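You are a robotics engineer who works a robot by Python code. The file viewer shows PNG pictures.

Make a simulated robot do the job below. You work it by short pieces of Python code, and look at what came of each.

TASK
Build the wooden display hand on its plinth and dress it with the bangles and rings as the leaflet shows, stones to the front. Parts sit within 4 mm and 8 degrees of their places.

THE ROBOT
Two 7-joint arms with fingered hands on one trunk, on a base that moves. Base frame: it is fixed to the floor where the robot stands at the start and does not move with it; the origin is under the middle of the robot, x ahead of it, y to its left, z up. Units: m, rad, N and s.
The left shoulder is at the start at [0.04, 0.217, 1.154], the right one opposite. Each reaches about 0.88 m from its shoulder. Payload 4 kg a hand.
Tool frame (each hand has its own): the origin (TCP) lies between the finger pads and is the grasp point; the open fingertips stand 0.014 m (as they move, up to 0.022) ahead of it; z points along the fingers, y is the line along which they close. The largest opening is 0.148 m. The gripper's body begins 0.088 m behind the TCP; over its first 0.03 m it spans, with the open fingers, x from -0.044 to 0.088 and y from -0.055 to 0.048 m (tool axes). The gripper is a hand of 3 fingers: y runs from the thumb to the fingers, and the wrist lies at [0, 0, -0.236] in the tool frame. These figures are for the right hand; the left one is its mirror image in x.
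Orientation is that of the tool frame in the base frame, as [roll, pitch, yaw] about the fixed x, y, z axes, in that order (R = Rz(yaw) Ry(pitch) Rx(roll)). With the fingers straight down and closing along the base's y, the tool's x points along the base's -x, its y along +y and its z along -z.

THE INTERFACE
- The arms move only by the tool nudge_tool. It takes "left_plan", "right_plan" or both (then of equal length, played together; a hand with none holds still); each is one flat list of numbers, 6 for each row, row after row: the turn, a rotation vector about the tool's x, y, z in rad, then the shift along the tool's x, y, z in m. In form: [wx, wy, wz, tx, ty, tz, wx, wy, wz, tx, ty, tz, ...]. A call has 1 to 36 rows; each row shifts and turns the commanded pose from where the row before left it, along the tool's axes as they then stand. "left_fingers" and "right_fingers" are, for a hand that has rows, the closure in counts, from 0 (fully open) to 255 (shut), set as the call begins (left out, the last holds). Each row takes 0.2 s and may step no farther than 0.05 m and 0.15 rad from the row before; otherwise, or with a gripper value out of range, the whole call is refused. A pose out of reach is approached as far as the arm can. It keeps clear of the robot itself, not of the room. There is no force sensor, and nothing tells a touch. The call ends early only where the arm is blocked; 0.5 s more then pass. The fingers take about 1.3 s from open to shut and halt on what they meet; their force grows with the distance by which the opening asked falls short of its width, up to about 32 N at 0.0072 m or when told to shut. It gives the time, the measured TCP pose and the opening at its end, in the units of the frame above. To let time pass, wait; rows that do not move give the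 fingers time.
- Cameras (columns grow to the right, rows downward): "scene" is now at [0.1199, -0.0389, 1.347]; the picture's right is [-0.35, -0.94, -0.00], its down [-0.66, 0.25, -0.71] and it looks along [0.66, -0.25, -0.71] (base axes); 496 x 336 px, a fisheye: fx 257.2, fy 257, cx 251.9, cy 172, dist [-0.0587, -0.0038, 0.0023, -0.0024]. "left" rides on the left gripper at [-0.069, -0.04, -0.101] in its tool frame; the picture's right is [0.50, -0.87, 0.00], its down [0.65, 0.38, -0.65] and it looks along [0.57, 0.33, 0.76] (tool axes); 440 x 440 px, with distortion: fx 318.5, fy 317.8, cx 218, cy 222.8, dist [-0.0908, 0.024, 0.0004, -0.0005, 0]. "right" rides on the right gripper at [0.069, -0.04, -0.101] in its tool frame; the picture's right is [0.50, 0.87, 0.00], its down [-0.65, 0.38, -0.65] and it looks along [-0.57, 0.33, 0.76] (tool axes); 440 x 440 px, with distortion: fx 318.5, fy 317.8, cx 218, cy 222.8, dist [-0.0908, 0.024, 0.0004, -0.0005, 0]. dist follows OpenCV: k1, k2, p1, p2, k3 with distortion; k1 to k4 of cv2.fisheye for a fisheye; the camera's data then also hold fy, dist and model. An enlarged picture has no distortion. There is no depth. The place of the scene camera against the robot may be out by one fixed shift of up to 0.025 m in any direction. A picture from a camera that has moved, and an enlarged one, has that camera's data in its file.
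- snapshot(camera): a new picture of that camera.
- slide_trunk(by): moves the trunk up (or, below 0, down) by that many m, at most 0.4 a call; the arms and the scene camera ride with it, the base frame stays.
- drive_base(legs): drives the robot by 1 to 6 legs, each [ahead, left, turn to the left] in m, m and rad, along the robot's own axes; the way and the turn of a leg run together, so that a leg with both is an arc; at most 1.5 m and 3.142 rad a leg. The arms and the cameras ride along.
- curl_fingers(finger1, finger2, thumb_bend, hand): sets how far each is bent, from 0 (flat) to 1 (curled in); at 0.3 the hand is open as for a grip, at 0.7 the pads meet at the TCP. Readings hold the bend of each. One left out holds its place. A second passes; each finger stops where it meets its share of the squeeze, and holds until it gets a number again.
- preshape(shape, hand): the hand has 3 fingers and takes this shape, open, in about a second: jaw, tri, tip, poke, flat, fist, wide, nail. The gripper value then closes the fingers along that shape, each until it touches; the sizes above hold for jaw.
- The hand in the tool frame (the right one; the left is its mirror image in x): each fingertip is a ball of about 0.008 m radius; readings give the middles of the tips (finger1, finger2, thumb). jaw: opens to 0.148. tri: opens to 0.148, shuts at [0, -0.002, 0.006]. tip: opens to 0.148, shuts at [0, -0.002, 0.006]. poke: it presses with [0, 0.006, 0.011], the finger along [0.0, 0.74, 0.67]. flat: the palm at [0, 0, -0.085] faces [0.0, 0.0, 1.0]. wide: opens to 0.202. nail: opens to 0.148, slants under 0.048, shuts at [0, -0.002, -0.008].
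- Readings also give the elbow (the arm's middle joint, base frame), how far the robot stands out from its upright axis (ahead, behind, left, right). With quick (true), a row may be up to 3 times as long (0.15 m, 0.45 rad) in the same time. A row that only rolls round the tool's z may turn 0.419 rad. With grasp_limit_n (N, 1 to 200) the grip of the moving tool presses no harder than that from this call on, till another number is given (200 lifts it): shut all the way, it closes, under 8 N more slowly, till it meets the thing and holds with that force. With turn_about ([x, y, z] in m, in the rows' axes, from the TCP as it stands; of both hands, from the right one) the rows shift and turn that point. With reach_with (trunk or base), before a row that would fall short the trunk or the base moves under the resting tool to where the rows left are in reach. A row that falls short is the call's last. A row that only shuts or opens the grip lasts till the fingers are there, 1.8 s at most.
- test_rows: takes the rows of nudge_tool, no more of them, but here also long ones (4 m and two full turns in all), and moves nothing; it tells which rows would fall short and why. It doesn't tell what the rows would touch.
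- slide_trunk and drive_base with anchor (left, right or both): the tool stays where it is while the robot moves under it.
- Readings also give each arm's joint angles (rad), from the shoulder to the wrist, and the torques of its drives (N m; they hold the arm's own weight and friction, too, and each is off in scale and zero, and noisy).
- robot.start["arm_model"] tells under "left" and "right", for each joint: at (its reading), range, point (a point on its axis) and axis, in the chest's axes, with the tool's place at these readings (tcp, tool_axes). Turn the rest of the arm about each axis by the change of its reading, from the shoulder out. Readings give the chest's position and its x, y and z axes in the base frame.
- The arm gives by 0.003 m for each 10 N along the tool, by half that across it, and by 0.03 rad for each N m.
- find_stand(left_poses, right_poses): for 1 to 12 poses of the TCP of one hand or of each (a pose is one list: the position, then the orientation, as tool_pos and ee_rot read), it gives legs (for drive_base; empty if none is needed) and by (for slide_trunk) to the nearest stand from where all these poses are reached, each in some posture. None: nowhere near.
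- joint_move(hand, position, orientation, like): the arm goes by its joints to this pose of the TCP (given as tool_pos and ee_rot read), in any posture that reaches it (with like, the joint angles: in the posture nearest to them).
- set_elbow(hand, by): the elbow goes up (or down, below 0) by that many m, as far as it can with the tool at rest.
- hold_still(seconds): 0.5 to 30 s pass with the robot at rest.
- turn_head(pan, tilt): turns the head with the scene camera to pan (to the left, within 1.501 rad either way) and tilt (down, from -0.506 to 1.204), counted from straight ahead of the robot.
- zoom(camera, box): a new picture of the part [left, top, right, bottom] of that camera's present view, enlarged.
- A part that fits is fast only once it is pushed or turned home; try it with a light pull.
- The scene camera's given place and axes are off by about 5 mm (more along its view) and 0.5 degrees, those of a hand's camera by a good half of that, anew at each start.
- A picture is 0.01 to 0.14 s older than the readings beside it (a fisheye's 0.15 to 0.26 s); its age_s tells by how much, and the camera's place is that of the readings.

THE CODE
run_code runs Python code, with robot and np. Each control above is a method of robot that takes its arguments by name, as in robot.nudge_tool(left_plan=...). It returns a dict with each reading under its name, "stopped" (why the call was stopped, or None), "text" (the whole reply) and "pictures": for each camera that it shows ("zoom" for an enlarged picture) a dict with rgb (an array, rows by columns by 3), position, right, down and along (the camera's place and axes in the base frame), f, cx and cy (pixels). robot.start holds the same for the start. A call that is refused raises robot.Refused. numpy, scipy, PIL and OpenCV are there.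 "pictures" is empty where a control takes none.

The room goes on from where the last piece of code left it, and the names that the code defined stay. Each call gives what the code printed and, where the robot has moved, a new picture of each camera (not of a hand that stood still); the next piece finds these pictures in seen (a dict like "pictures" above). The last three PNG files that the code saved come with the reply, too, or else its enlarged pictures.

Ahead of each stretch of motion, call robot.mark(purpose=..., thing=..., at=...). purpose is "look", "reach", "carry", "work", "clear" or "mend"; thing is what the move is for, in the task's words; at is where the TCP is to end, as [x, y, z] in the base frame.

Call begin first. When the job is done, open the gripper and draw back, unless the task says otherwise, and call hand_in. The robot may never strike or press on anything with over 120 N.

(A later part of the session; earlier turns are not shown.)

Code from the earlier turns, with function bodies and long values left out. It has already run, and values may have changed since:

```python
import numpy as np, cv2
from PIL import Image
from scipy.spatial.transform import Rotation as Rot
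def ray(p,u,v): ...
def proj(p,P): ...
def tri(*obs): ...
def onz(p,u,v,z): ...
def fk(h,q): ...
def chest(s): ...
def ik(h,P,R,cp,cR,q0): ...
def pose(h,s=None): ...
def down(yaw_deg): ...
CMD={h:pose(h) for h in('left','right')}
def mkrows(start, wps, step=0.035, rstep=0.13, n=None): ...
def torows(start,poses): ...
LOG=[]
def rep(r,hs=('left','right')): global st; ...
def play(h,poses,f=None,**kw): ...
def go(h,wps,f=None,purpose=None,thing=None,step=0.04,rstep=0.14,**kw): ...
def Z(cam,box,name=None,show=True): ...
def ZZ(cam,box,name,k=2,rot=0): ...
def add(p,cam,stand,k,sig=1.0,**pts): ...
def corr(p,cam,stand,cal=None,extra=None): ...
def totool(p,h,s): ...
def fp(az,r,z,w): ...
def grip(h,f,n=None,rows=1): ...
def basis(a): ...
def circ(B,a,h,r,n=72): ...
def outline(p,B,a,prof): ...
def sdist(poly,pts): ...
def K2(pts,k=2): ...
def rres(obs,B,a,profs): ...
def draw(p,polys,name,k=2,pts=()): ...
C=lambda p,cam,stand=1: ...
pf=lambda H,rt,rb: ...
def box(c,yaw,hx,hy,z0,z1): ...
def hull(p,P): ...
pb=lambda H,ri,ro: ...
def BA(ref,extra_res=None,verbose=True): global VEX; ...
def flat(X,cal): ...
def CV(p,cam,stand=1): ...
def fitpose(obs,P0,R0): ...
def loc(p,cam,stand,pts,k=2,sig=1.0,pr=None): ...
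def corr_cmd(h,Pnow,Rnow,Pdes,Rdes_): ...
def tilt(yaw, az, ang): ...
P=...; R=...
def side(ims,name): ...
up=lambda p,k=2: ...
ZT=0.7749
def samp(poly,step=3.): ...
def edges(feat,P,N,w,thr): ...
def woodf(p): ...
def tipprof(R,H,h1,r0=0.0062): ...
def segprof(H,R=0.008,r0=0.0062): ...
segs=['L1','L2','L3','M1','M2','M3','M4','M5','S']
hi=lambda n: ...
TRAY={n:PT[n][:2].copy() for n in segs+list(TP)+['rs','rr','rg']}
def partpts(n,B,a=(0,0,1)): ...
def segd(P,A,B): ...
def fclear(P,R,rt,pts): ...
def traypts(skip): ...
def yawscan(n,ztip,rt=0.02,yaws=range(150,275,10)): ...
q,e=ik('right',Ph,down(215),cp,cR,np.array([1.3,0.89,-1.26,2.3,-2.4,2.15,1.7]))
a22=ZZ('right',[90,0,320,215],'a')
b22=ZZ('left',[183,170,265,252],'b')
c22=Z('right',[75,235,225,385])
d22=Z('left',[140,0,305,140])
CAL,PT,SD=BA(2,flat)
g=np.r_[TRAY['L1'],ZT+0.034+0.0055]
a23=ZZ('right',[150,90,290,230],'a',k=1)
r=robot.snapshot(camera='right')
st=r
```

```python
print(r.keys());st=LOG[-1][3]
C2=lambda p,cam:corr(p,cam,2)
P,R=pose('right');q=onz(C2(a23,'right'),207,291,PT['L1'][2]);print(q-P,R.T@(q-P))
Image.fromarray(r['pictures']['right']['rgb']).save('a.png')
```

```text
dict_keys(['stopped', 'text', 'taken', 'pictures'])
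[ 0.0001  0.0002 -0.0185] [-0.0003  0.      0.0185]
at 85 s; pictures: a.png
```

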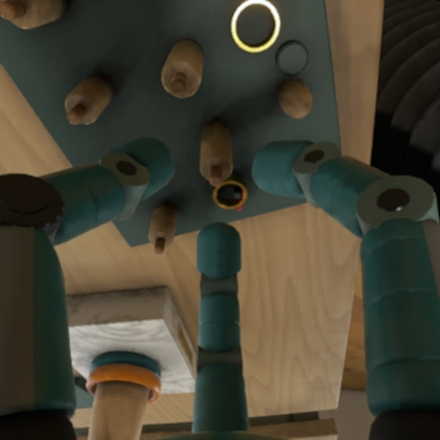

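```python
r=go('right',[(g,None,0.01)],purpose='reach',thing='long finger segment');print(r['right_fingertips'])
r=grip('right',255,8)
a24=ZZ('right',[150,120,290,260],'a',k=1)
```

```text
right t 85.8 pos [ 0.5076 -0.3869  0.8149] err mm [-0.5 -0.7  0.5] rot err [-0.003  0.004 -0.003] w 0.0277 q [1.091, 0.883, -1.374, 2.295, -2.578, 2.0, 1.597]
[[0.019, 0.0105, 0.0055], [-0.0191, 0.0109, 0.006], [-0.0007, -0.0213, 0.0055]]
right t 87.1 pos [ 0.5076 -0.3867  0.815 ] err mm [-0.5 -0.5  0.6] rot err [-0.003  0.004 -0.003] w 0.0115 q [1.091, 0.883, -1.374, 2.295, -2.578, 2.0, 1.597]
tips [[0.0113, 0.0061, 0.0058], [-0.0125, 0.006, 0.0057], [0.0, -0.0131, 0.0051]]
at 87 s; pictures: scene, right, a.png
```

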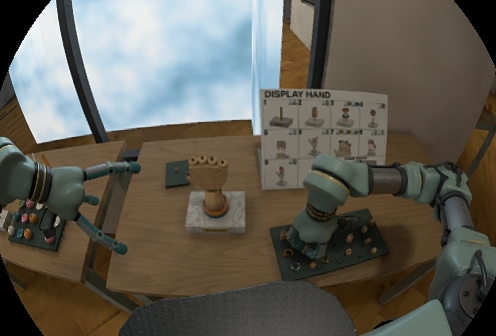

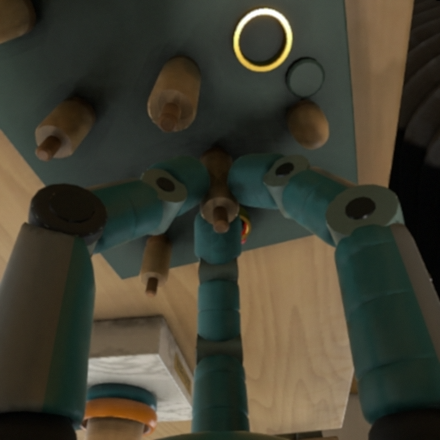

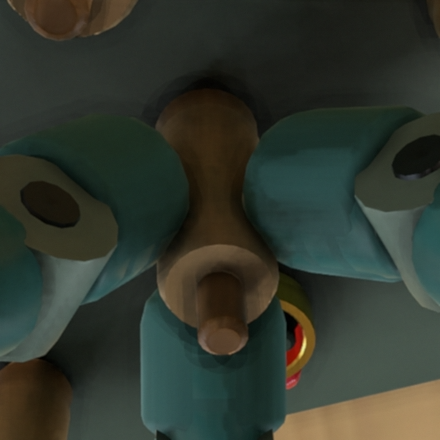

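```python
def bez(ctrl,R0,R1,vmax=0.042,v0=0.015,v1=0.008,acc=0.012,rmax=0.14,r0=0.08,r1=0.9):
    ctrl=np.array(ctrl,float);n=len(ctrl)-1;from math import comb
    t=np.linspace(0,1,400);P=sum(comb(n,i)*(t**i*(1-t)**(n-i))[:,None]*ctrl[i] for i in range(n+1))
    d=np.r_[0,np.cumsum(np.linalg.norm(np.diff(P,axis=0),axis=1))];Lg=d[-1]
    rv=Rot.from_matrix(R0.T@R1).as_rotvec();ang=np.linalg.norm(rv)
    if ang>1e-3:vmax=min(vmax,rmax*Lg*(r1-r0)/ang)
    for N in range(1,200):
        i=np.arange(N);v=np.minimum(np.minimum(v0+acc*i,v1+acc*(N-1-i)),vmax)
        if v.sum()>=Lg:break
    s=np.cumsum(v)/v.sum()
    return [(np.array([np.interp(x*Lg,d,P[:,k]) for k in range(3)]),R0@Rot.from_rotvec(rv*np.clip((x-r0)/(r1-r0),0,1)).as_matrix()) for x in s]
def run(h,ps,purpose,thing,f=None,**kw):
    robot.mark(purpose=purpose,thing=thing,at=[float(x) for x in ps[-1][0]]);return play(h,ps,f,**kw)
def carrypath(h,Pg,Rg,zsafe,lift=0.018):
    P0,R0=CMD[h];A=P0+[0,0,lift]
    ps=[(P0+[0,0,lift*0.35],R0),(A,R0)]
    top=max(zsafe,Pg[2])+0.03
    ps+=bez([A,A+[0,0,0.09],[A[0]*.75+Pg[0]*.25,A[1]*.75+Pg[1]*.25,top],[Pg[0]-0.03,Pg[1]-0.03,top+0.01],[Pg[0],Pg[1],top],Pg],R0,Rg)
    return ps
Pg=PT['k1']+[0,0,0.005+0.040]
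ps=carrypath('right',Pg,down(222),1.04);print(len(ps),np.array([p for p,_ in ps])[::2]);print(robot.test_rows(right_plan=torows(CMD['right'],ps))['text'][:200])
```

```text
15 [[ 0.5081 -0.3862  0.8207]
 [ 0.5085 -0.3856  0.8472]
 [ 0.5184 -0.3716  0.9096]
 [ 0.5447 -0.3336  0.9779]
 [ 0.5819 -0.2802  1.0285]
 [ 0.6264 -0.2173  1.058 ]
 [ 0.6692 -0.1599  1.0553]
 [ 0.6777 -0.1499  1.0327]]
every row is in reach
right fingertips at the last pose, as now bent (base frame): [[0.665, -0.153, 1.027], [0.683, -0.138, 1.027], [0.686, -0.16, 1.028]]
at 87 s; pictures: scene
```

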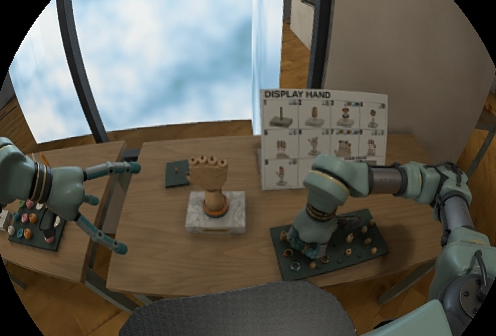

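```python
r=run('right',ps,'carry','long finger segment')
def zoomat(cam,P,size,pic=None):
    pic=pic or robot.snapshot(camera=cam)['pictures'][cam];u,v=proj(C2(pic,cam),P)[0];W=pic['rgb'].shape
    u=np.clip(u,size/2,W[1]-size/2);v=np.clip(v,size/2,W[0]-size/2)
    return Z(cam,[u-size/2,v-size/2,u+size/2,v+size/2])
o=zoomat('left',PT['k1']+[0,0,0.012],74);s_=zoomat('scene',PT['k1']+[0,0,0.01],50);h_=Z('right',[150,120,290,260])
Image.fromarray(up(o)).save('a.png');side([up(s_)[196:796,246:746],h_['rgb']],'b')
```

```text
right t 91.1 pos [ 0.6781 -0.1487  1.0317] err mm [ 0.4  1.2 -1. ] rot err [-0.004  0.003 -0.003] w 0.0113 q [1.705, 0.108, -1.405, 1.278, -2.29, 2.229, 1.281]
at 91 s; pictures: scene, right, a.png, b.png
```

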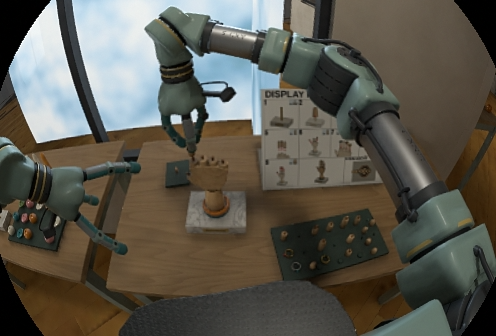

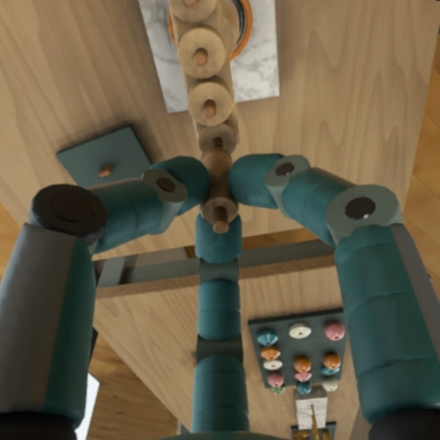

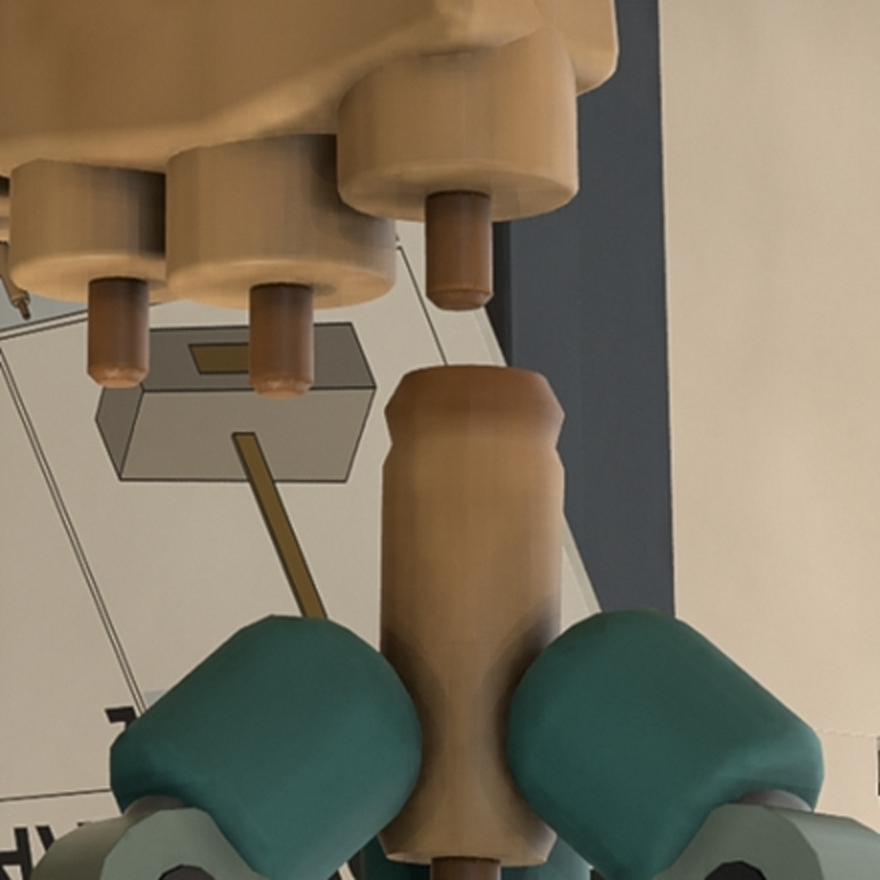

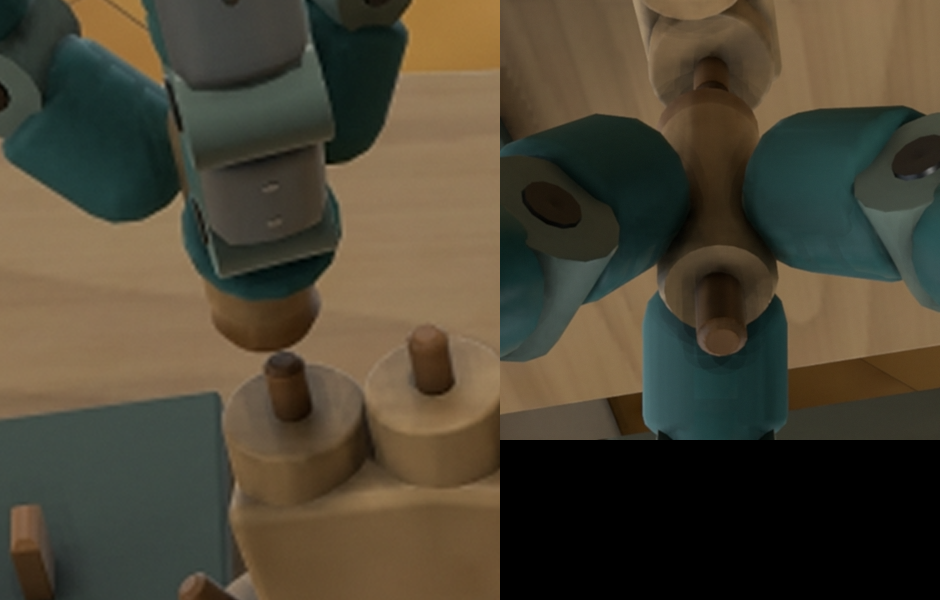

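```python
def off(P,items,a=(0,0,1)):
    a=np.array(a,float);A=[];b=[]
    for p,cam,peg,part,w in items:
        q=C2(p,cam);o_,d0=ray(q,*peg);_,d1=ray(q,*part);n0=np.cross(d0,a);n0/=np.linalg.norm(n0);n1=np.cross(d1,a);n1/=np.linalg.norm(n1)
        v=np.array(P)-o_;A.append(n1*w);b.append(-(n1-n0)@v*w)
    A.append(a);b.append(0);A=np.array(A);b=np.array(b);d=np.linalg.lstsq(A,b,rcond=None)[0];print('offset mm',np.round(d*1e3,2),'res',np.round((A@d-b)*1e3,2));return d
SC=lambda u,v:K2((u+246,v+196))
d=off(PT['k1'],[(o,'left',K2((459,290)),K2((475,415)),1),(s_,'scene',SC(285,362),SC(265,312),1),(h_,'right',(211,68),(210,130),0.5)])
P1=CMD['right'][0]-d
r=go('right',[(P1-[0,0,0.005],None,0.003)],purpose='carry',thing='long finger segment')
def look(P,hand=False,name='a',obs='left'):
    global o,s_,h_
    o=zoomat(obs,P,74);s_=zoomat('scene',P,50);ims=[up(o)[140:740,190:690],up(s_)[196:796,246:746]]
    if hand:h_=Z('right' if obs=='left' else 'left',[150,120,290,260]);ims.append(h_['rgb'])
    side(ims,name)
OB=lambda u,v:K2((u+190,v+140));SC=lambda u,v:K2((u-500+246,v+196));HC=lambda u,v:(u-1000,v)
look(PT['k1']+[0,0,0.008])
```

```text
offset mm [0.61 1.3  0.  ] res [-0.01  0.01 -0.01  0.  ]
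right t 91.9 pos [ 0.6779 -0.1532  1.0286] err mm [ 0.8 -2.   0.9] rot err [-0.004  0.003 -0.003] w 0.0115 q [1.695, 0.119, -1.403, 1.295, -2.293, 2.225, 1.292]
at 92 s; pictures: scene, right, a.png
```

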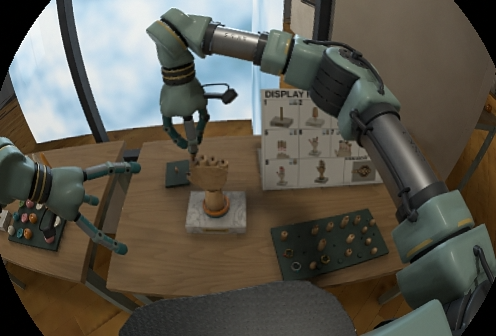

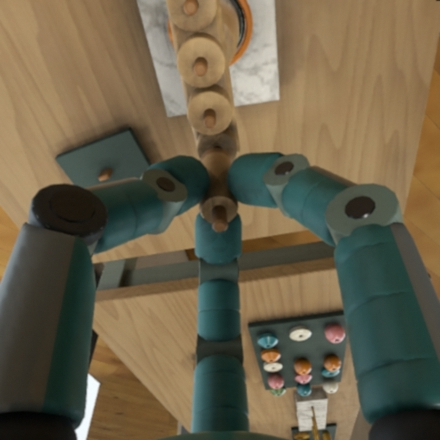

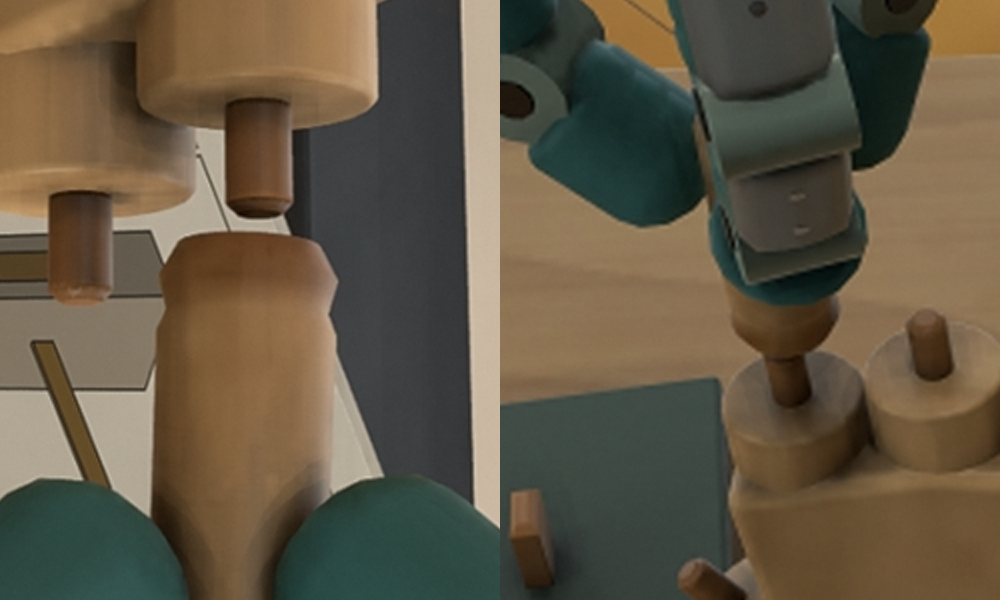

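```python
d=off(PT['k1'],[(o,'left',OB(260,200),OB(249,282),1),(s_,'scene',SC(788,375),SC(785,315),1)])
P1=CMD['right'][0]-d*0.5
r=go('right',[(P1-[0,0,0.006],None,0.002),(P1-[0,0,0.012],None,0.003)],purpose='carry',thing='long finger segment');print(r['right_fingertips'])
look(PT['k1']+[0,0,0.005])
```

```text
offset mm [-0.09 -1.53  0.  ] res [0. 0. 0.]
right t 93.6 pos [ 0.6773 -0.1519  1.0171] err mm [ 0.2 -1.4  1.4] rot err [-0.004  0.003 -0.003] w 0.011 q [1.672, 0.12, -1.405, 1.309, -2.302, 2.208, 1.309]
[[0.0112, 0.0062, 0.0058], [-0.0111, 0.0058, 0.0057], [0.0007, -0.0134, 0.0054]]
at 94 s; pictures: scene, right, a.png
```

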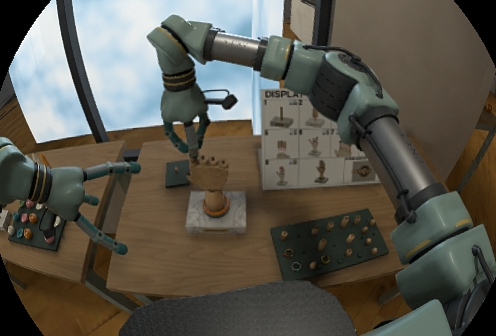

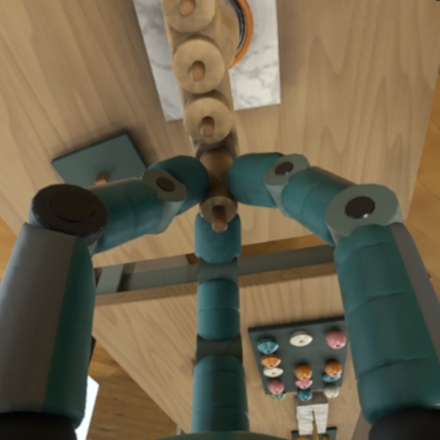

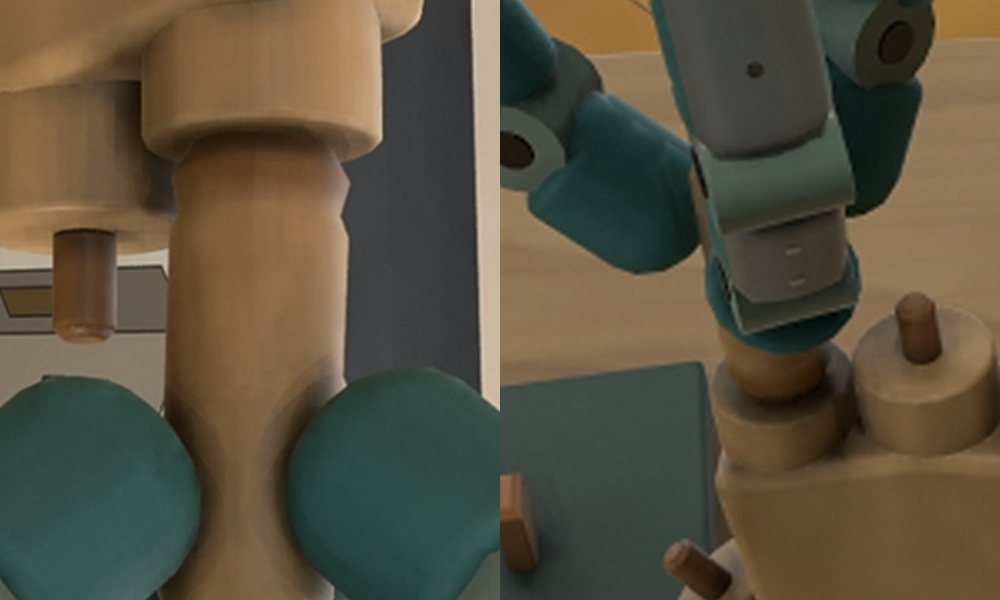

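```python
P1=CMD['right'][0]+[0.0004,0.0005,-0.0015]
r=go('right',[(P1,None)],purpose='work',thing='long finger segment')
robot.mark(purpose='clear',thing='long finger segment',at=[float(x) for x in P1]);r=grip('right',207)
del TRAY['L1'];yawscan('L2',0.034)
r=go('right',[(P1+[0,0,0.035],None,0.018)],purpose='clear',thing='long finger segment')
look(PT['k1']+[0,0,0.015])
```

```text
right t 94.0 pos [ 0.6774 -0.1514  1.0166] err mm [-0.1 -1.4  2.4] rot err [-0.002  0.002 -0.003] w 0.0111 q [1.67, 0.12, -1.405, 1.307, -2.302, 2.206, 1.309]
right t 95.2 pos [ 0.6781 -0.152   1.0132] err mm [ 0.6 -2.  -1. ] rot err [-0.004  0.003 -0.003] w 0.0268 q [1.667, 0.12, -1.407, 1.309, -2.304, 2.204, 1.311]
tips [[0.0194, 0.011, 0.0065], [-0.0191, 0.0107, 0.0054], [0.0012, -0.022, 0.0059]]
L2 {150: np.float64(7.5), 160: np.float64(8.0), 170: np.float64(10.8), 180: np.float64(15.2), 190: np.float64(18.2), 200: np.float64(17.8), 210: np.float64(17.7), 220: np.float64(17.8), 230: np.float64(17.8), 240: np.float64(15.2), 250: np.float64(10.9), 260: np.float64(8.1), 270: np.float64(7.5)}
right t 96.2 pos [ 0.6772 -0.1513  1.0506] err mm [-0.3 -1.3  1.4] rot err [-0.004  0.003 -0.003] w 0.0268 q [1.742, 0.108, -1.412, 1.264, -2.265, 2.246, 1.265]
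at 96 s; pictures: scene, right, a.png
```

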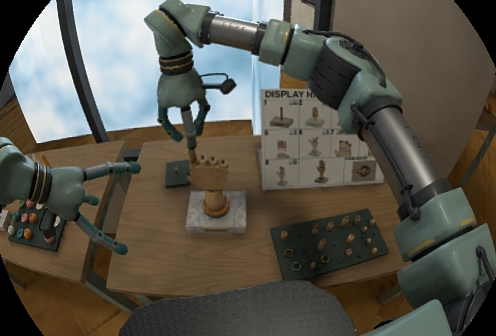

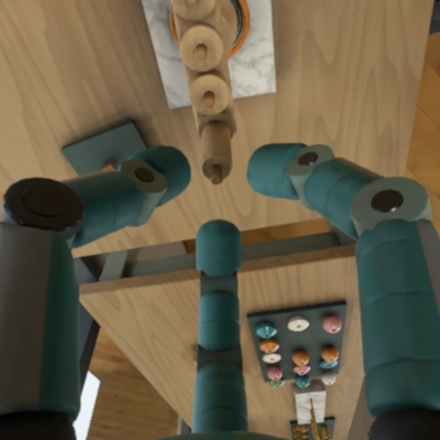

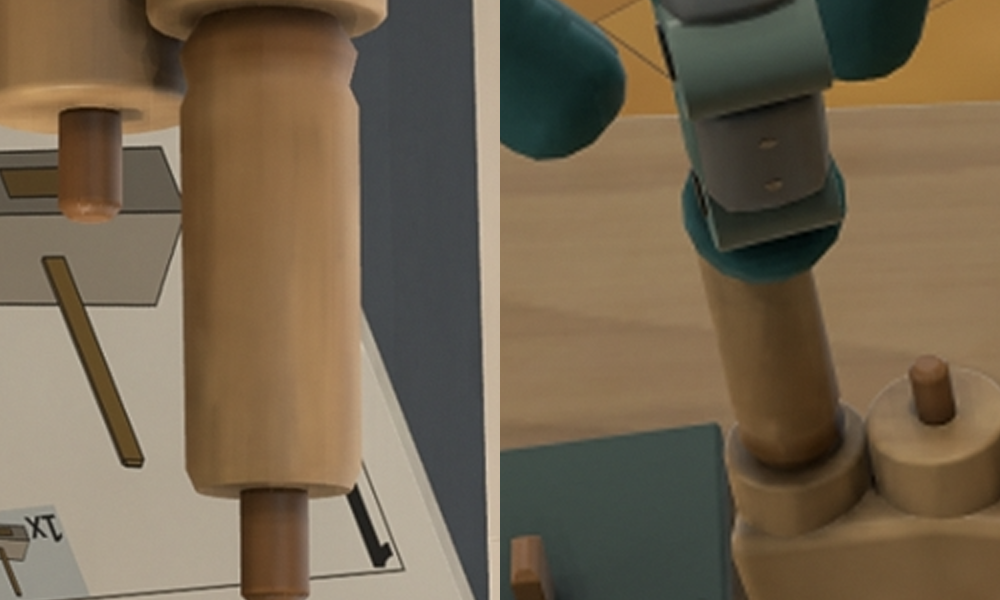

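```python
def fetchpath(h,g,Rg,zsafe):
    P0,R0=CMD[h];top=max(zsafe,P0[2])+0.02;A=g+[0,0,0.03]
    ps=bez([P0,[P0[0],P0[1],top],[P0[0]-0.04,P0[1]-0.04,top+0.01],[A[0]*.75+P0[0]*.25,A[1]*.75+P0[1]*.25,top-0.02],A+[0,0,0.10],A],R0,Rg,v0=0.02,v1=0.02,r0=0.12,r1=0.92)
    return ps+[(g+[0,0,0.015],Rg),(g+[0,0,0.005],Rg),(g,Rg)]
def ok(h,ps):
    t=robot.test_rows(**{h+'_plan':torows(CMD[h],ps[:36])})['text']
    if not t.startswith('every row'):raise RuntimeError(t)
def pick(n,yaw,ztip,thing,zsafe,h='right',f=207,N=8,bias=(0,0,0)):
    g=np.r_[TRAY[n],ZT+ztip+0.0055]-bias;ps=fetchpath(h,g,down(yaw),zsafe);ok(h,ps)
    run(h,ps,'reach',thing,f=f);r=grip(h,255,N);del TRAY[n];return r
def carry(Pg,Rg,thing,zsafe,h='right'):
    ps=carrypath(h,Pg,Rg,zsafe);ok(h,ps);return run(h,ps,'carry',thing)
r=pick('L2',171,0.034,'long finger segment',1.06)
assert 0.009<r['right_width']<0.015
r=carry(PT['k2']+[0,0,0.003+0.040],down(171),'long finger segment',1.05)
look(PT['k2']+[0,0,0.008],hand=True)
```

```text
right t 100.7 pos [ 0.5069 -0.4297  0.8137] err mm [-1.3 -0.4 -0.7] rot err [0.002 0.003 0.003] w 0.0269 q [0.941, 0.993, -1.175, 2.299, -2.615, 2.065, 2.295]
right t 102.1 pos [ 0.5069 -0.4295  0.8137] err mm [-1.3 -0.2 -0.7] rot err [0.002 0.003 0.003] w 0.0101 q [0.941, 0.993, -1.175, 2.299, -2.616, 2.066, 2.295]
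tips [[0.0113, 0.0076, 0.0063], [-0.0122, 0.0072, 0.0058], [-0.0003, -0.0127, 0.0058]]
right t 106.6 pos [ 0.6736 -0.1715  1.0366] err mm [-0.6  0.2  0.8] rot err [-0.     0.001  0.003] w 0.0107 q [1.669, 0.168, -1.346, 1.358, -2.372, 2.304, 2.136]
at 107 s; pictures: scene, right, a.png
```

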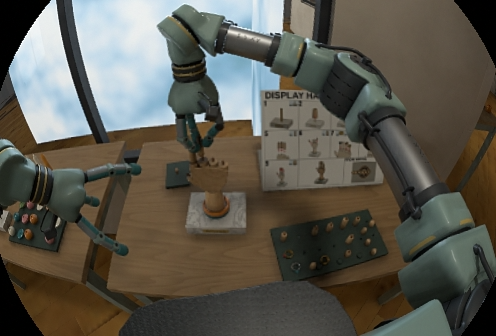

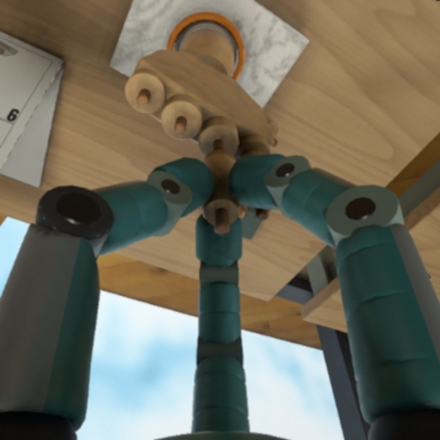

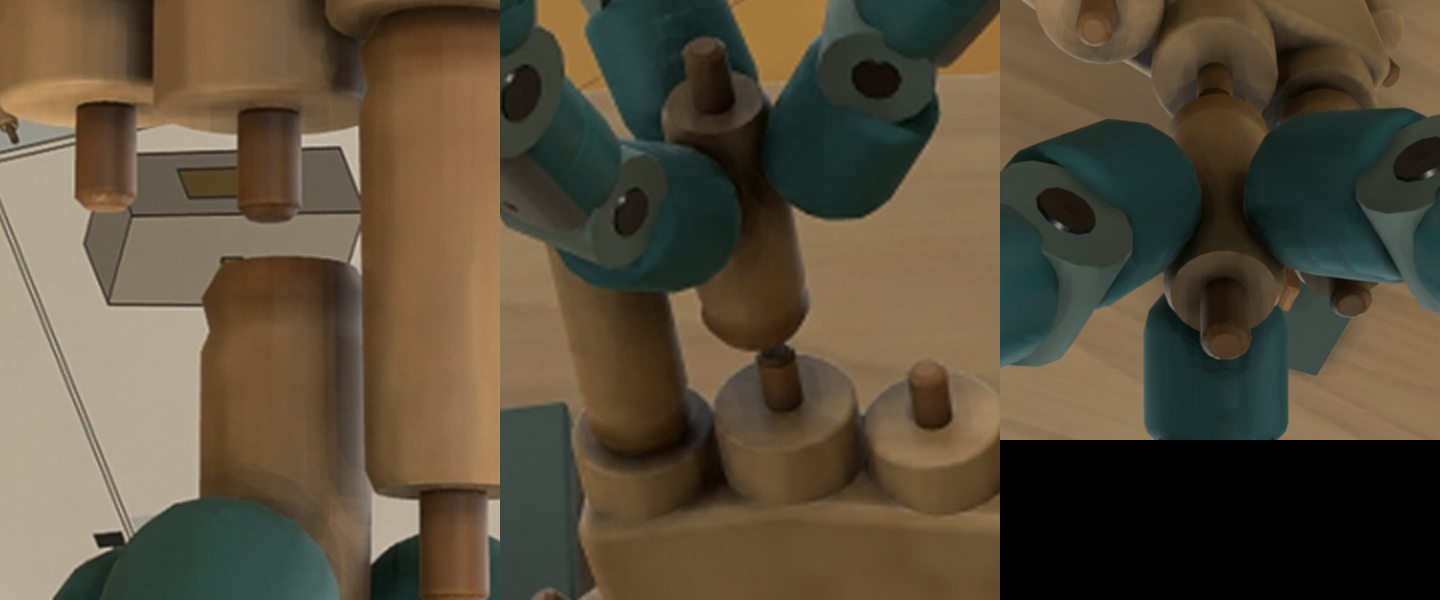

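```python
d=off(PT['k2'],[(o,'left',OB(269,200),OB(288,305),1),(s_,'scene',SC(777,358),SC(755,310),1),(h_,'right',HC(1215,80),HC(1219,135),0.6)])
P1=CMD['right'][0]-d*0.8
r=go('right',[(P1-[0,0,0.003],None,0.002)],purpose='carry',thing='long finger segment')
look(PT['k2']+[0,0,0.008])
```

```text
offset mm [1.03 1.69 0.  ] res [-0.08  0.26 -0.38  0.  ]
right t 107.5 pos [ 0.6728 -0.1745  1.0329] err mm [-0.6 -1.5  0.1] rot err [-0.     0.003  0.003] w 0.0107 q [1.662, 0.176, -1.344, 1.374, -2.374, 2.302, 2.145]
at 107 s; pictures: scene, right, a.png
```

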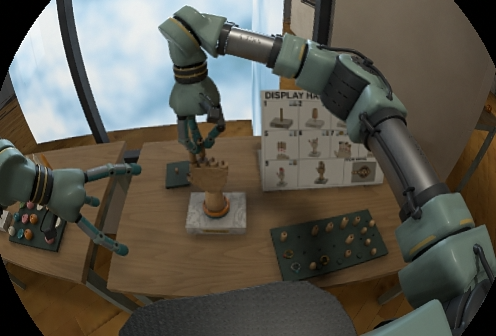

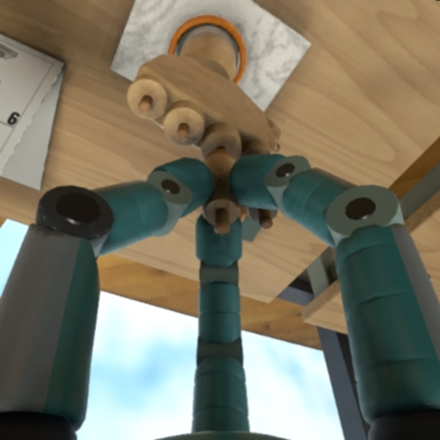

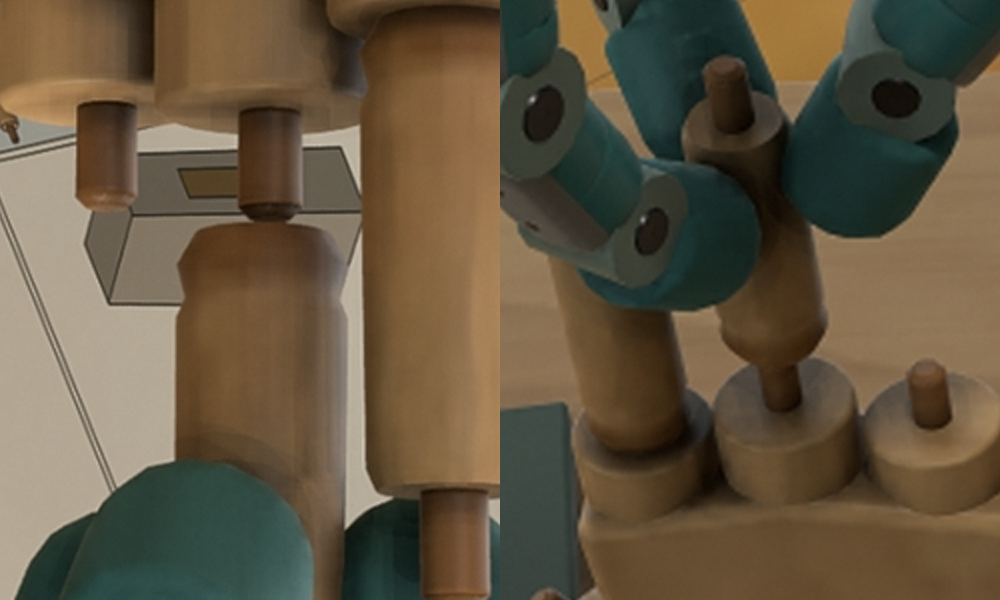

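```python
P1=CMD['right'][0]+[0.0002,0.0003,0]
r=go('right',[(P1-[0,0,0.005],None,0.0025),(P1-[0,0,0.0128],None,0.003)],purpose='carry',thing='long finger segment');print(r['right_fingertips'])
look(PT['k2']+[0,0,0.008])
```

```text
right t 108.9 pos [ 0.674  -0.1729  1.0214] err mm [ 0.4 -0.2  1.4] rot err [-0.     0.001  0.003] w 0.0108 q [1.639, 0.176, -1.346, 1.381, -2.382, 2.285, 2.157]
[[0.0113, 0.0076, 0.0063], [-0.0129, 0.0068, 0.005], [-0.0001, -0.0111, 0.0051]]
at 109 s; pictures: scene, right, a.png
```

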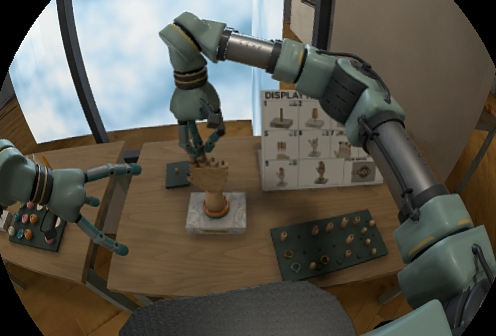

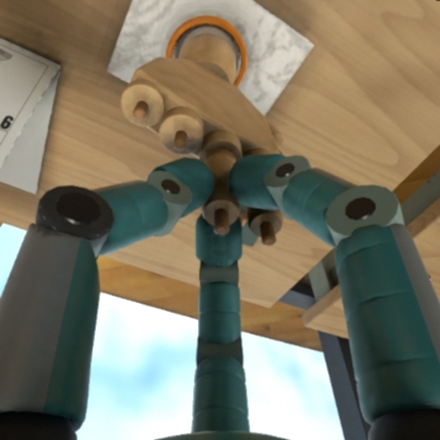

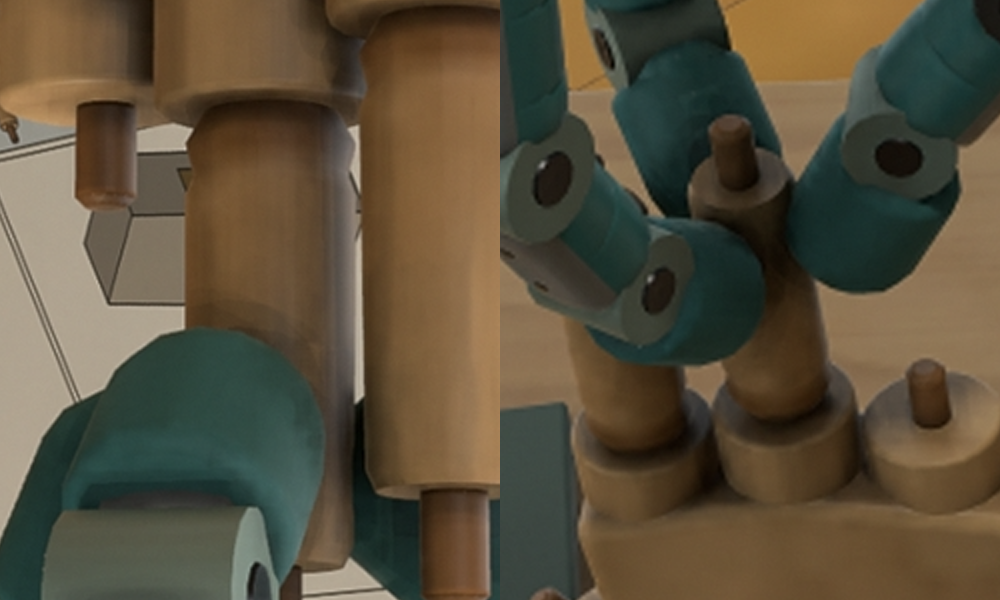

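```python
def release(thing,h='right',f=207,rise=0.03,axis=(0,0,1)):
    P1=CMD[h][0];robot.mark(purpose='clear',thing=thing,at=[float(x) for x in P1+np.array(axis)*rise]);grip(h,f)
    return go(h,[(P1+np.array(axis)*rise,None,0.016)])
yawscan('L3',0.034,yaws=range(150,215,10))
release('long finger segment')
r=pick('L3',171,0.034,'long finger segment',1.065)
assert 0.009<r['right_width']<0.015
r=carry(PT['k3']+[-0.0005,-0.0003,0.003+0.040],down(171),'long finger segment',1.04)
look(PT['k3']+[0,0,0.008],hand=True)
```

```text
L3 {150: np.float64(9.4), 160: np.float64(6.2), 170: np.float64(3.5), 180: np.float64(3.0), 190: np.float64(3.4), 200: np.float64(6.0), 210: np.float64(7.4)}
right t 110.1 pos [ 0.6733 -0.1729  1.0202] err mm [-0.3 -0.2  0.2] rot err [-0.     0.003  0.003] w 0.0278 q [1.637, 0.178, -1.346, 1.382, -2.384, 2.283, 2.159]
tips [[0.0192, 0.0109, 0.0064], [-0.0193, 0.0107, 0.0062], [0.0, -0.0216, 0.0064]]
right t 111.2 pos [ 0.6739 -0.173   1.0494] err mm [ 0.3 -0.3 -0.6] rot err [-0.     0.001  0.003] w 0.0278 q [1.7, 0.169, -1.351, 1.346, -2.353, 2.316, 2.122]
right t 115.7 pos [ 0.5585 -0.5157  0.8148] err mm [ 0.1 -0.3  0.4] rot err [0.002 0.003 0.003] w 0.0278 q [1.072, 1.155, -1.299, 2.051, -2.398, 1.803, 2.089]
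right t 117.0 pos [ 0.5586 -0.5157  0.8148] err mm [ 0.2 -0.3  0.4] rot err [0.002 0.003 0.003] w 0.0126 q [1.072, 1.155, -1.299, 2.051, -2.398, 1.803, 2.089]
tips [[0.0107, 0.0062, 0.0053], [-0.0112, 0.0075, 0.0047], [0.0001, -0.013, 0.0055]]
right t 121.4 pos [ 0.6708 -0.1937  1.0331] err mm [0.5 0.  1.2] rot err [-0.     0.001  0.003] w 0.0126 q [1.665, 0.229, -1.342, 1.426, -2.365, 2.311, 2.14]
at 121 s; pictures: scene, right, a.png
```

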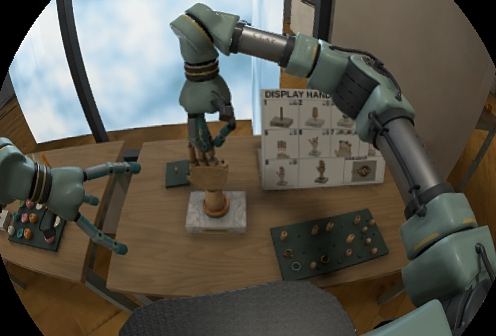

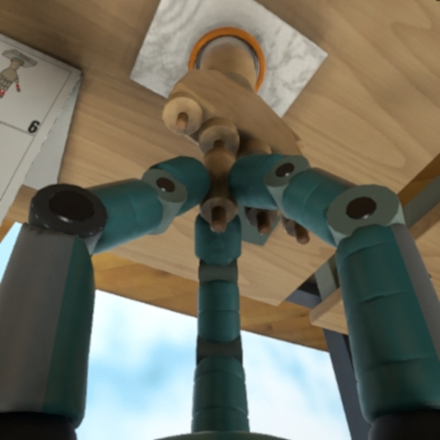

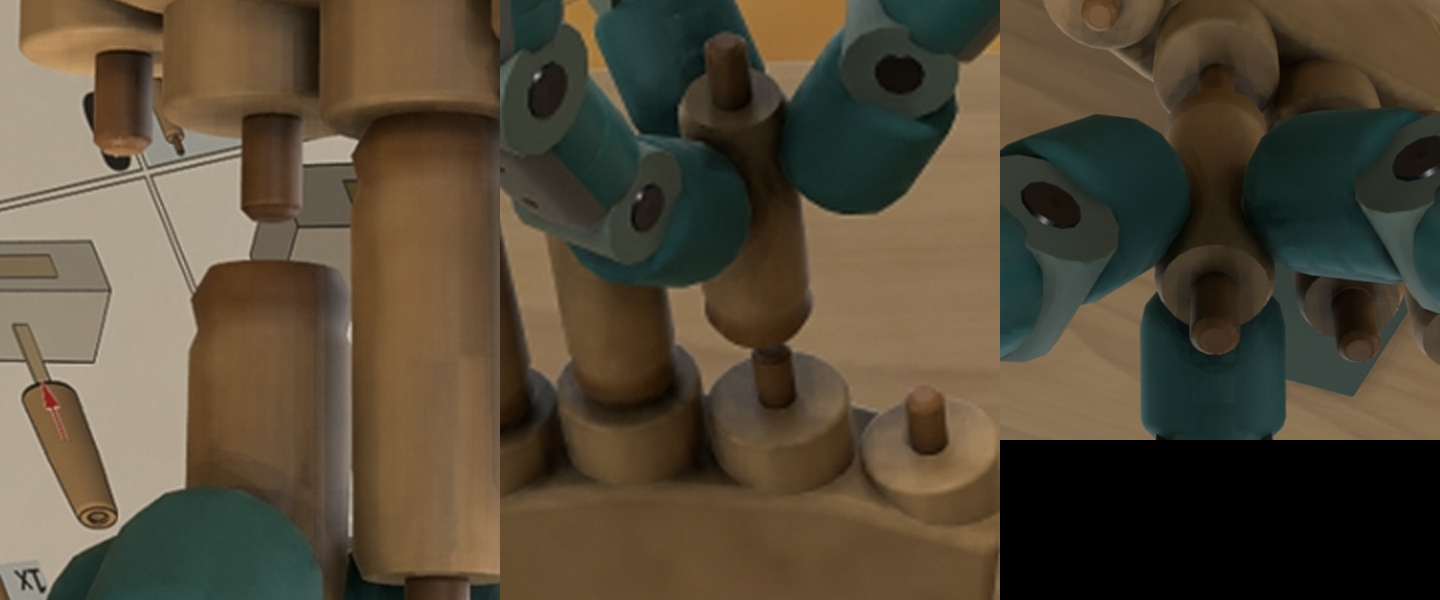

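```python
d=off(PT['k3'],[(o,'left',OB(272,200),OB(272.5,305),1),(s_,'scene',SC(772,358),SC(758,305),1),(h_,'right',HC(1216,78),HC(1216,130),0.6)])
P1=CMD['right'][0]-d*0.45
r=go('right',[(P1-[0,0,0.004],None,0.002),(P1-[0,0,0.009],None,0.0025),(P1-[0,0,0.0162],None,0.0036)],purpose='carry',thing='long finger segment');print(r['right_fingertips'])
look(PT['k3']+[0,0,0.008])
```

```text
offset mm [-0.09  0.6   0.  ] res [-0.1   0.28 -0.4   0.  ]
right t 123.2 pos [ 0.6719 -0.1954  1.0177] err mm [ 1.5 -1.4  2. ] rot err [-0.     0.001  0.003] w 0.013 q [1.634, 0.237, -1.342, 1.445, -2.377, 2.29, 2.159]
[[0.0106, 0.0066, 0.0046], [-0.0128, 0.006, 0.0052], [0.0001, -0.013, 0.0055]]
at 123 s; pictures: scene, right, a.png
```

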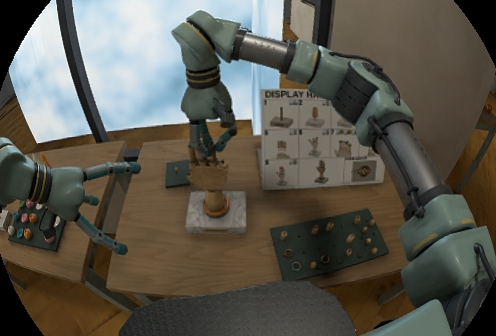

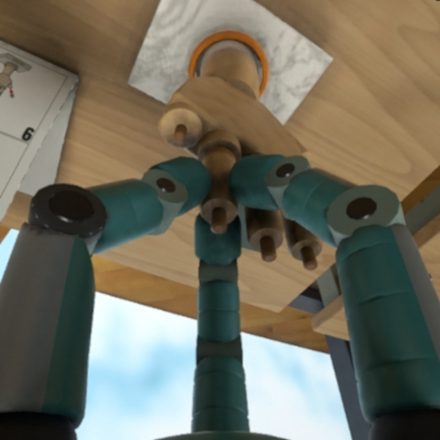

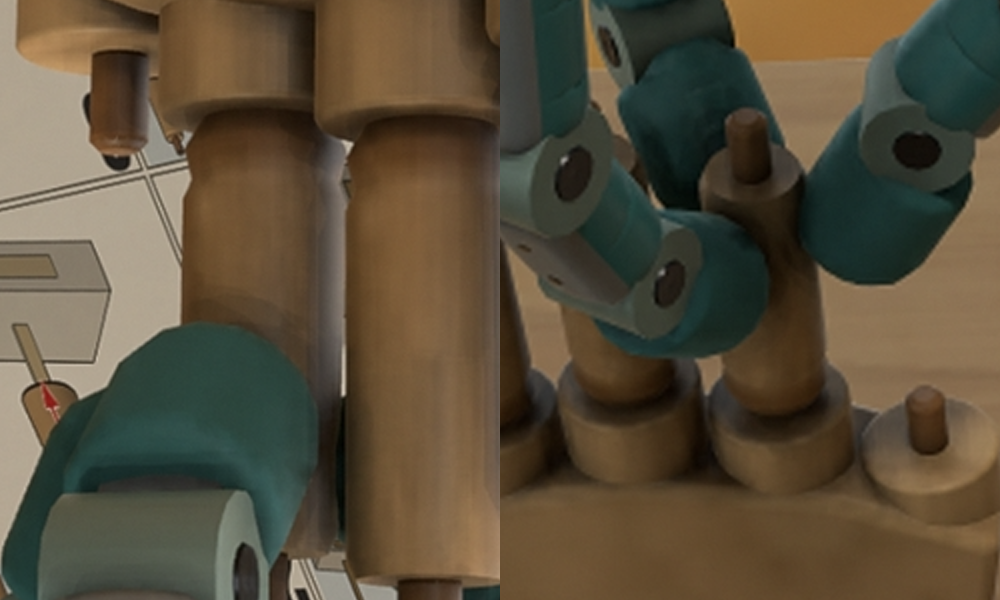

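```python
def bestyaw(n,ztip,want,lo=160,hi=400,need=0.006,rt=0.021):
    pts=traypts(n);c={y:min(fclear(np.r_[TRAY[n],ZT+ztip+.0055+dz],down(y),r_,pts) for dz in(0,.01) for r_ in(rt,0.014)) for y in range(lo,hi,3)}
    good=[y for y in c if c[y]>=need];y=min(good,key=lambda y:abs(y-want)) if good else max(c,key=c.get);print(n,'yaw',y,'clear',round(c[y]*1e3,1));return y
ys={n:bestyaw(n,0.023,171,lo=162) for n in('M2','M3','M4','M5')}
n=min(ys,key=lambda n:abs(ys[n]-171)+(0 if n!='M4' else 5));print(n)
release('long finger segment')
r=pick(n,ys[n],0.023,'medium finger segment',1.065)
assert 0.009<r['right_width']<0.015
r=carry(PT['k4']+[-0.0003,-0.0008,0.003+0.029],down(171),'medium finger segment',1.03)
look(PT['k4']+[0,0,0.008],hand=True)
```

```text
M2 yaw 213 clear 6.4
M3 yaw 171 clear 15.4
M4 yaw 171 clear 10.5
M5 yaw 210 clear 6.0
M3
right t 124.5 pos [ 0.671  -0.1953  1.0161] err mm [ 0.6 -1.3  0.4] rot err [-0.     0.003  0.003] w 0.0288 q [1.63, 0.237, -1.344, 1.447, -2.377, 2.288, 2.161]
tips [[0.0183, 0.011, 0.0062], [-0.0195, 0.0109, 0.0061], [0.0005, -0.0219, 0.0051]]
right t 125.4 pos [ 0.6716 -0.1945  1.046 ] err mm [ 1.2 -0.5  0.3] rot err [-0.     0.003  0.003] w 0.0289 q [1.696, 0.227, -1.347, 1.41, -2.346, 2.323, 2.126]
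right t 129.9 pos [ 0.5586 -0.473   0.8054] err mm [ 0.3 -0.7  2. ] rot err [0.002 0.003 0.003] w 0.0291 q [1.035, 1.049, -1.278, 2.075, -2.48, 1.868, 2.173]
right t 131.2 pos [ 0.559  -0.4719  0.804 ] err mm [0.7 0.4 0.6] rot err [0.002 0.003 0.003] w 0.0137 q [1.035, 1.047, -1.279, 2.075, -2.48, 1.866, 2.175]
tips [[0.0111, 0.0055, 0.0054], [-0.0108, 0.0056, 0.0054], [-0.0001, -0.0143, 0.0051]]
right t 135.6 pos [ 0.6673 -0.2165  1.0112] err mm [ 0.5 -0.6  0.2] rot err [-0.     0.001  0.003] w 0.0136 q [1.611, 0.297, -1.33, 1.517, -2.391, 2.3, 2.159]
at 136 s; pictures: scene, right, a.png
```

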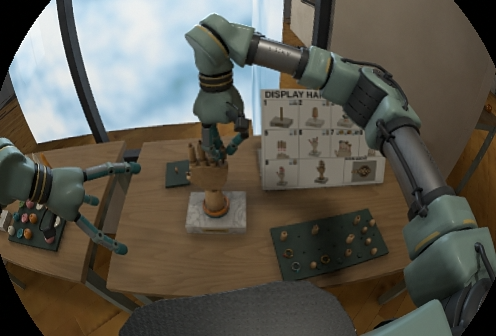

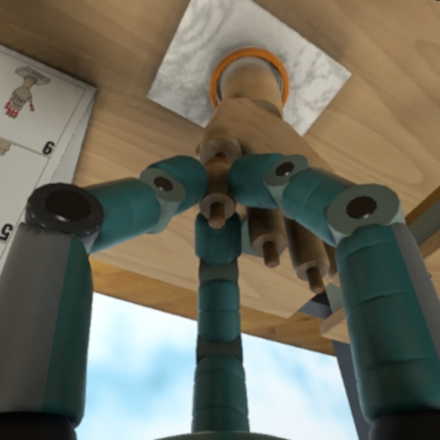

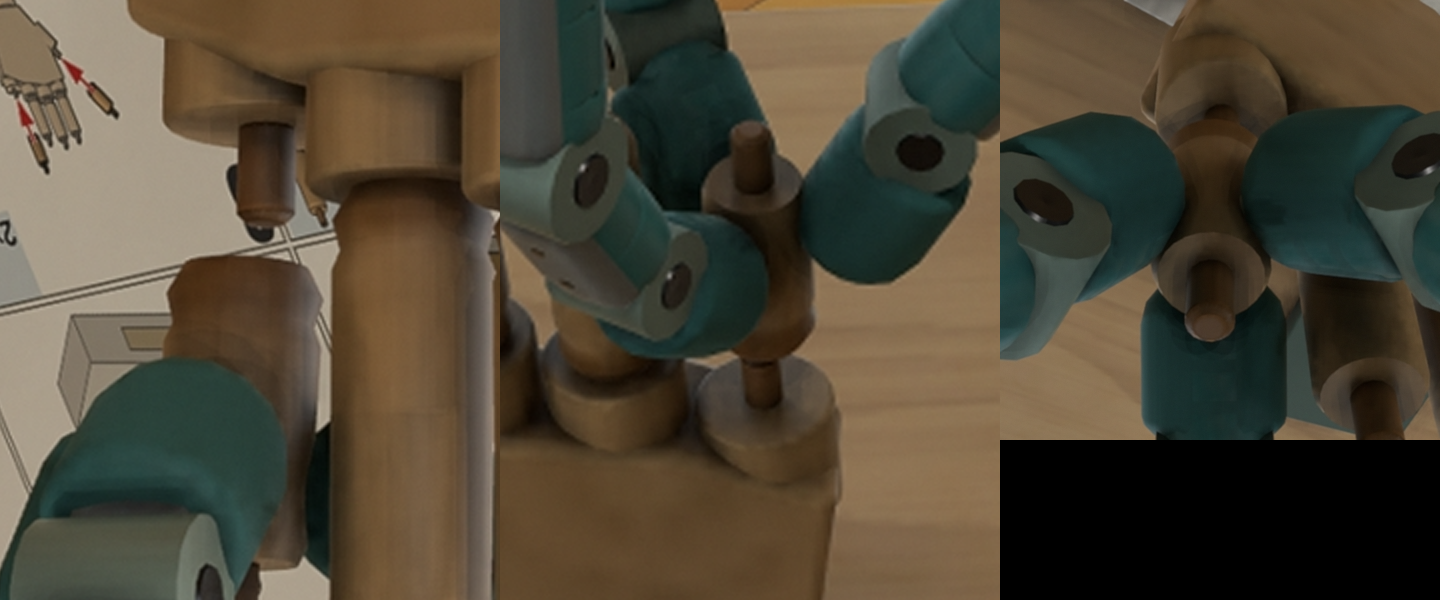

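```python
d=off(PT['k4'],[(o,'left',OB(266,205),OB(245.5,295),1),(s_,'scene',SC(763,375),SC(764,315),1),(h_,'right',HC(1221,112),HC(1214,150),0.6)])
P1=CMD['right'][0]-d
r=go('right',[(P1-[0,0,0.0028],None,0.002)],purpose='carry',thing='medium finger segment')
look(PT['k4']+[0,0,0.008])
```

```text
offset mm [-1.31 -1.29  0.  ] res [-0.08  0.19 -0.27  0.  ]
right t 136.3 pos [ 0.6673 -0.2164  1.0077] err mm [-0.8 -1.8 -0.5] rot err [-0.     0.003  0.003] w 0.0136 q [1.607, 0.295, -1.332, 1.51, -2.393, 2.297, 2.159]
at 136 s; pictures: scene, a.png
```

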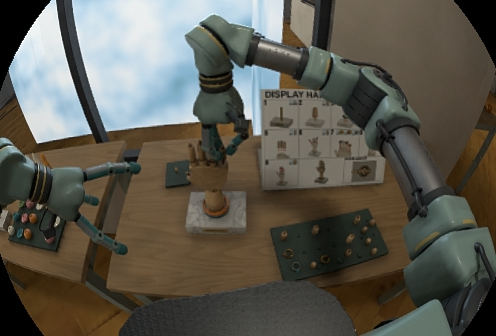

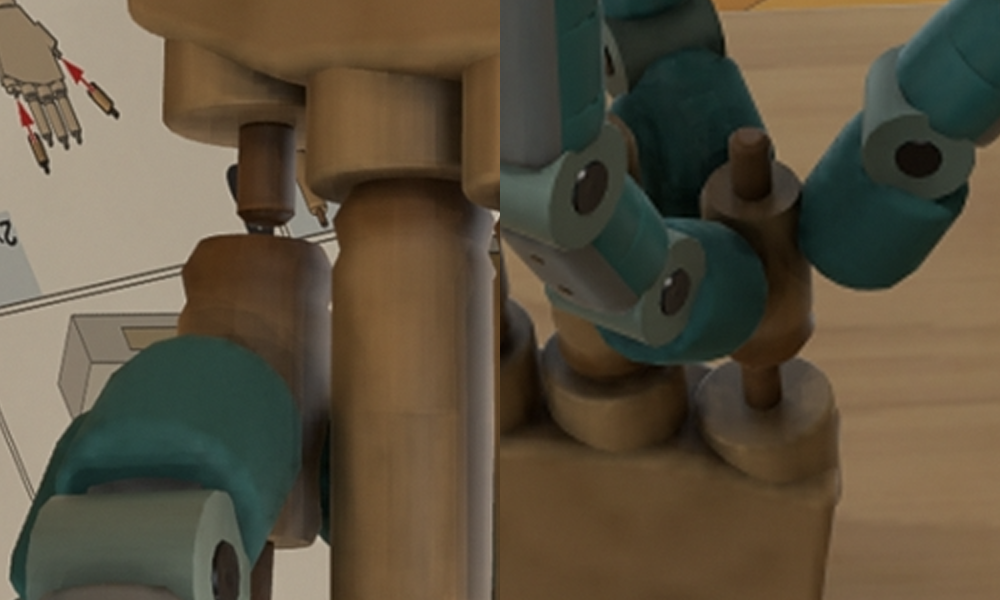

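```python
P1=CMD['right'][0]+[0.0005,0.0006,0]
r=go('right',[(P1-[0,0,0.005],None,0.0025),(P1-[0,0,0.0133],None,0.003)],purpose='carry',thing='medium finger segment');print(r['right_fingertips'])
look(PT['k4']+[0,0,0.008])
```

```text
right t 137.8 pos [ 0.6685 -0.2152  0.9967] err mm [-0.1 -1.2  1.8] rot err [-0.     0.001  0.001] w 0.0139 q [1.581, 0.293, -1.333, 1.517, -2.403, 2.278, 2.171]
[[0.0111, 0.0055, 0.0054], [-0.0107, 0.0066, 0.0045], [0.0003, -0.0133, 0.0048]]
at 138 s; pictures: scene, right, a.png
```

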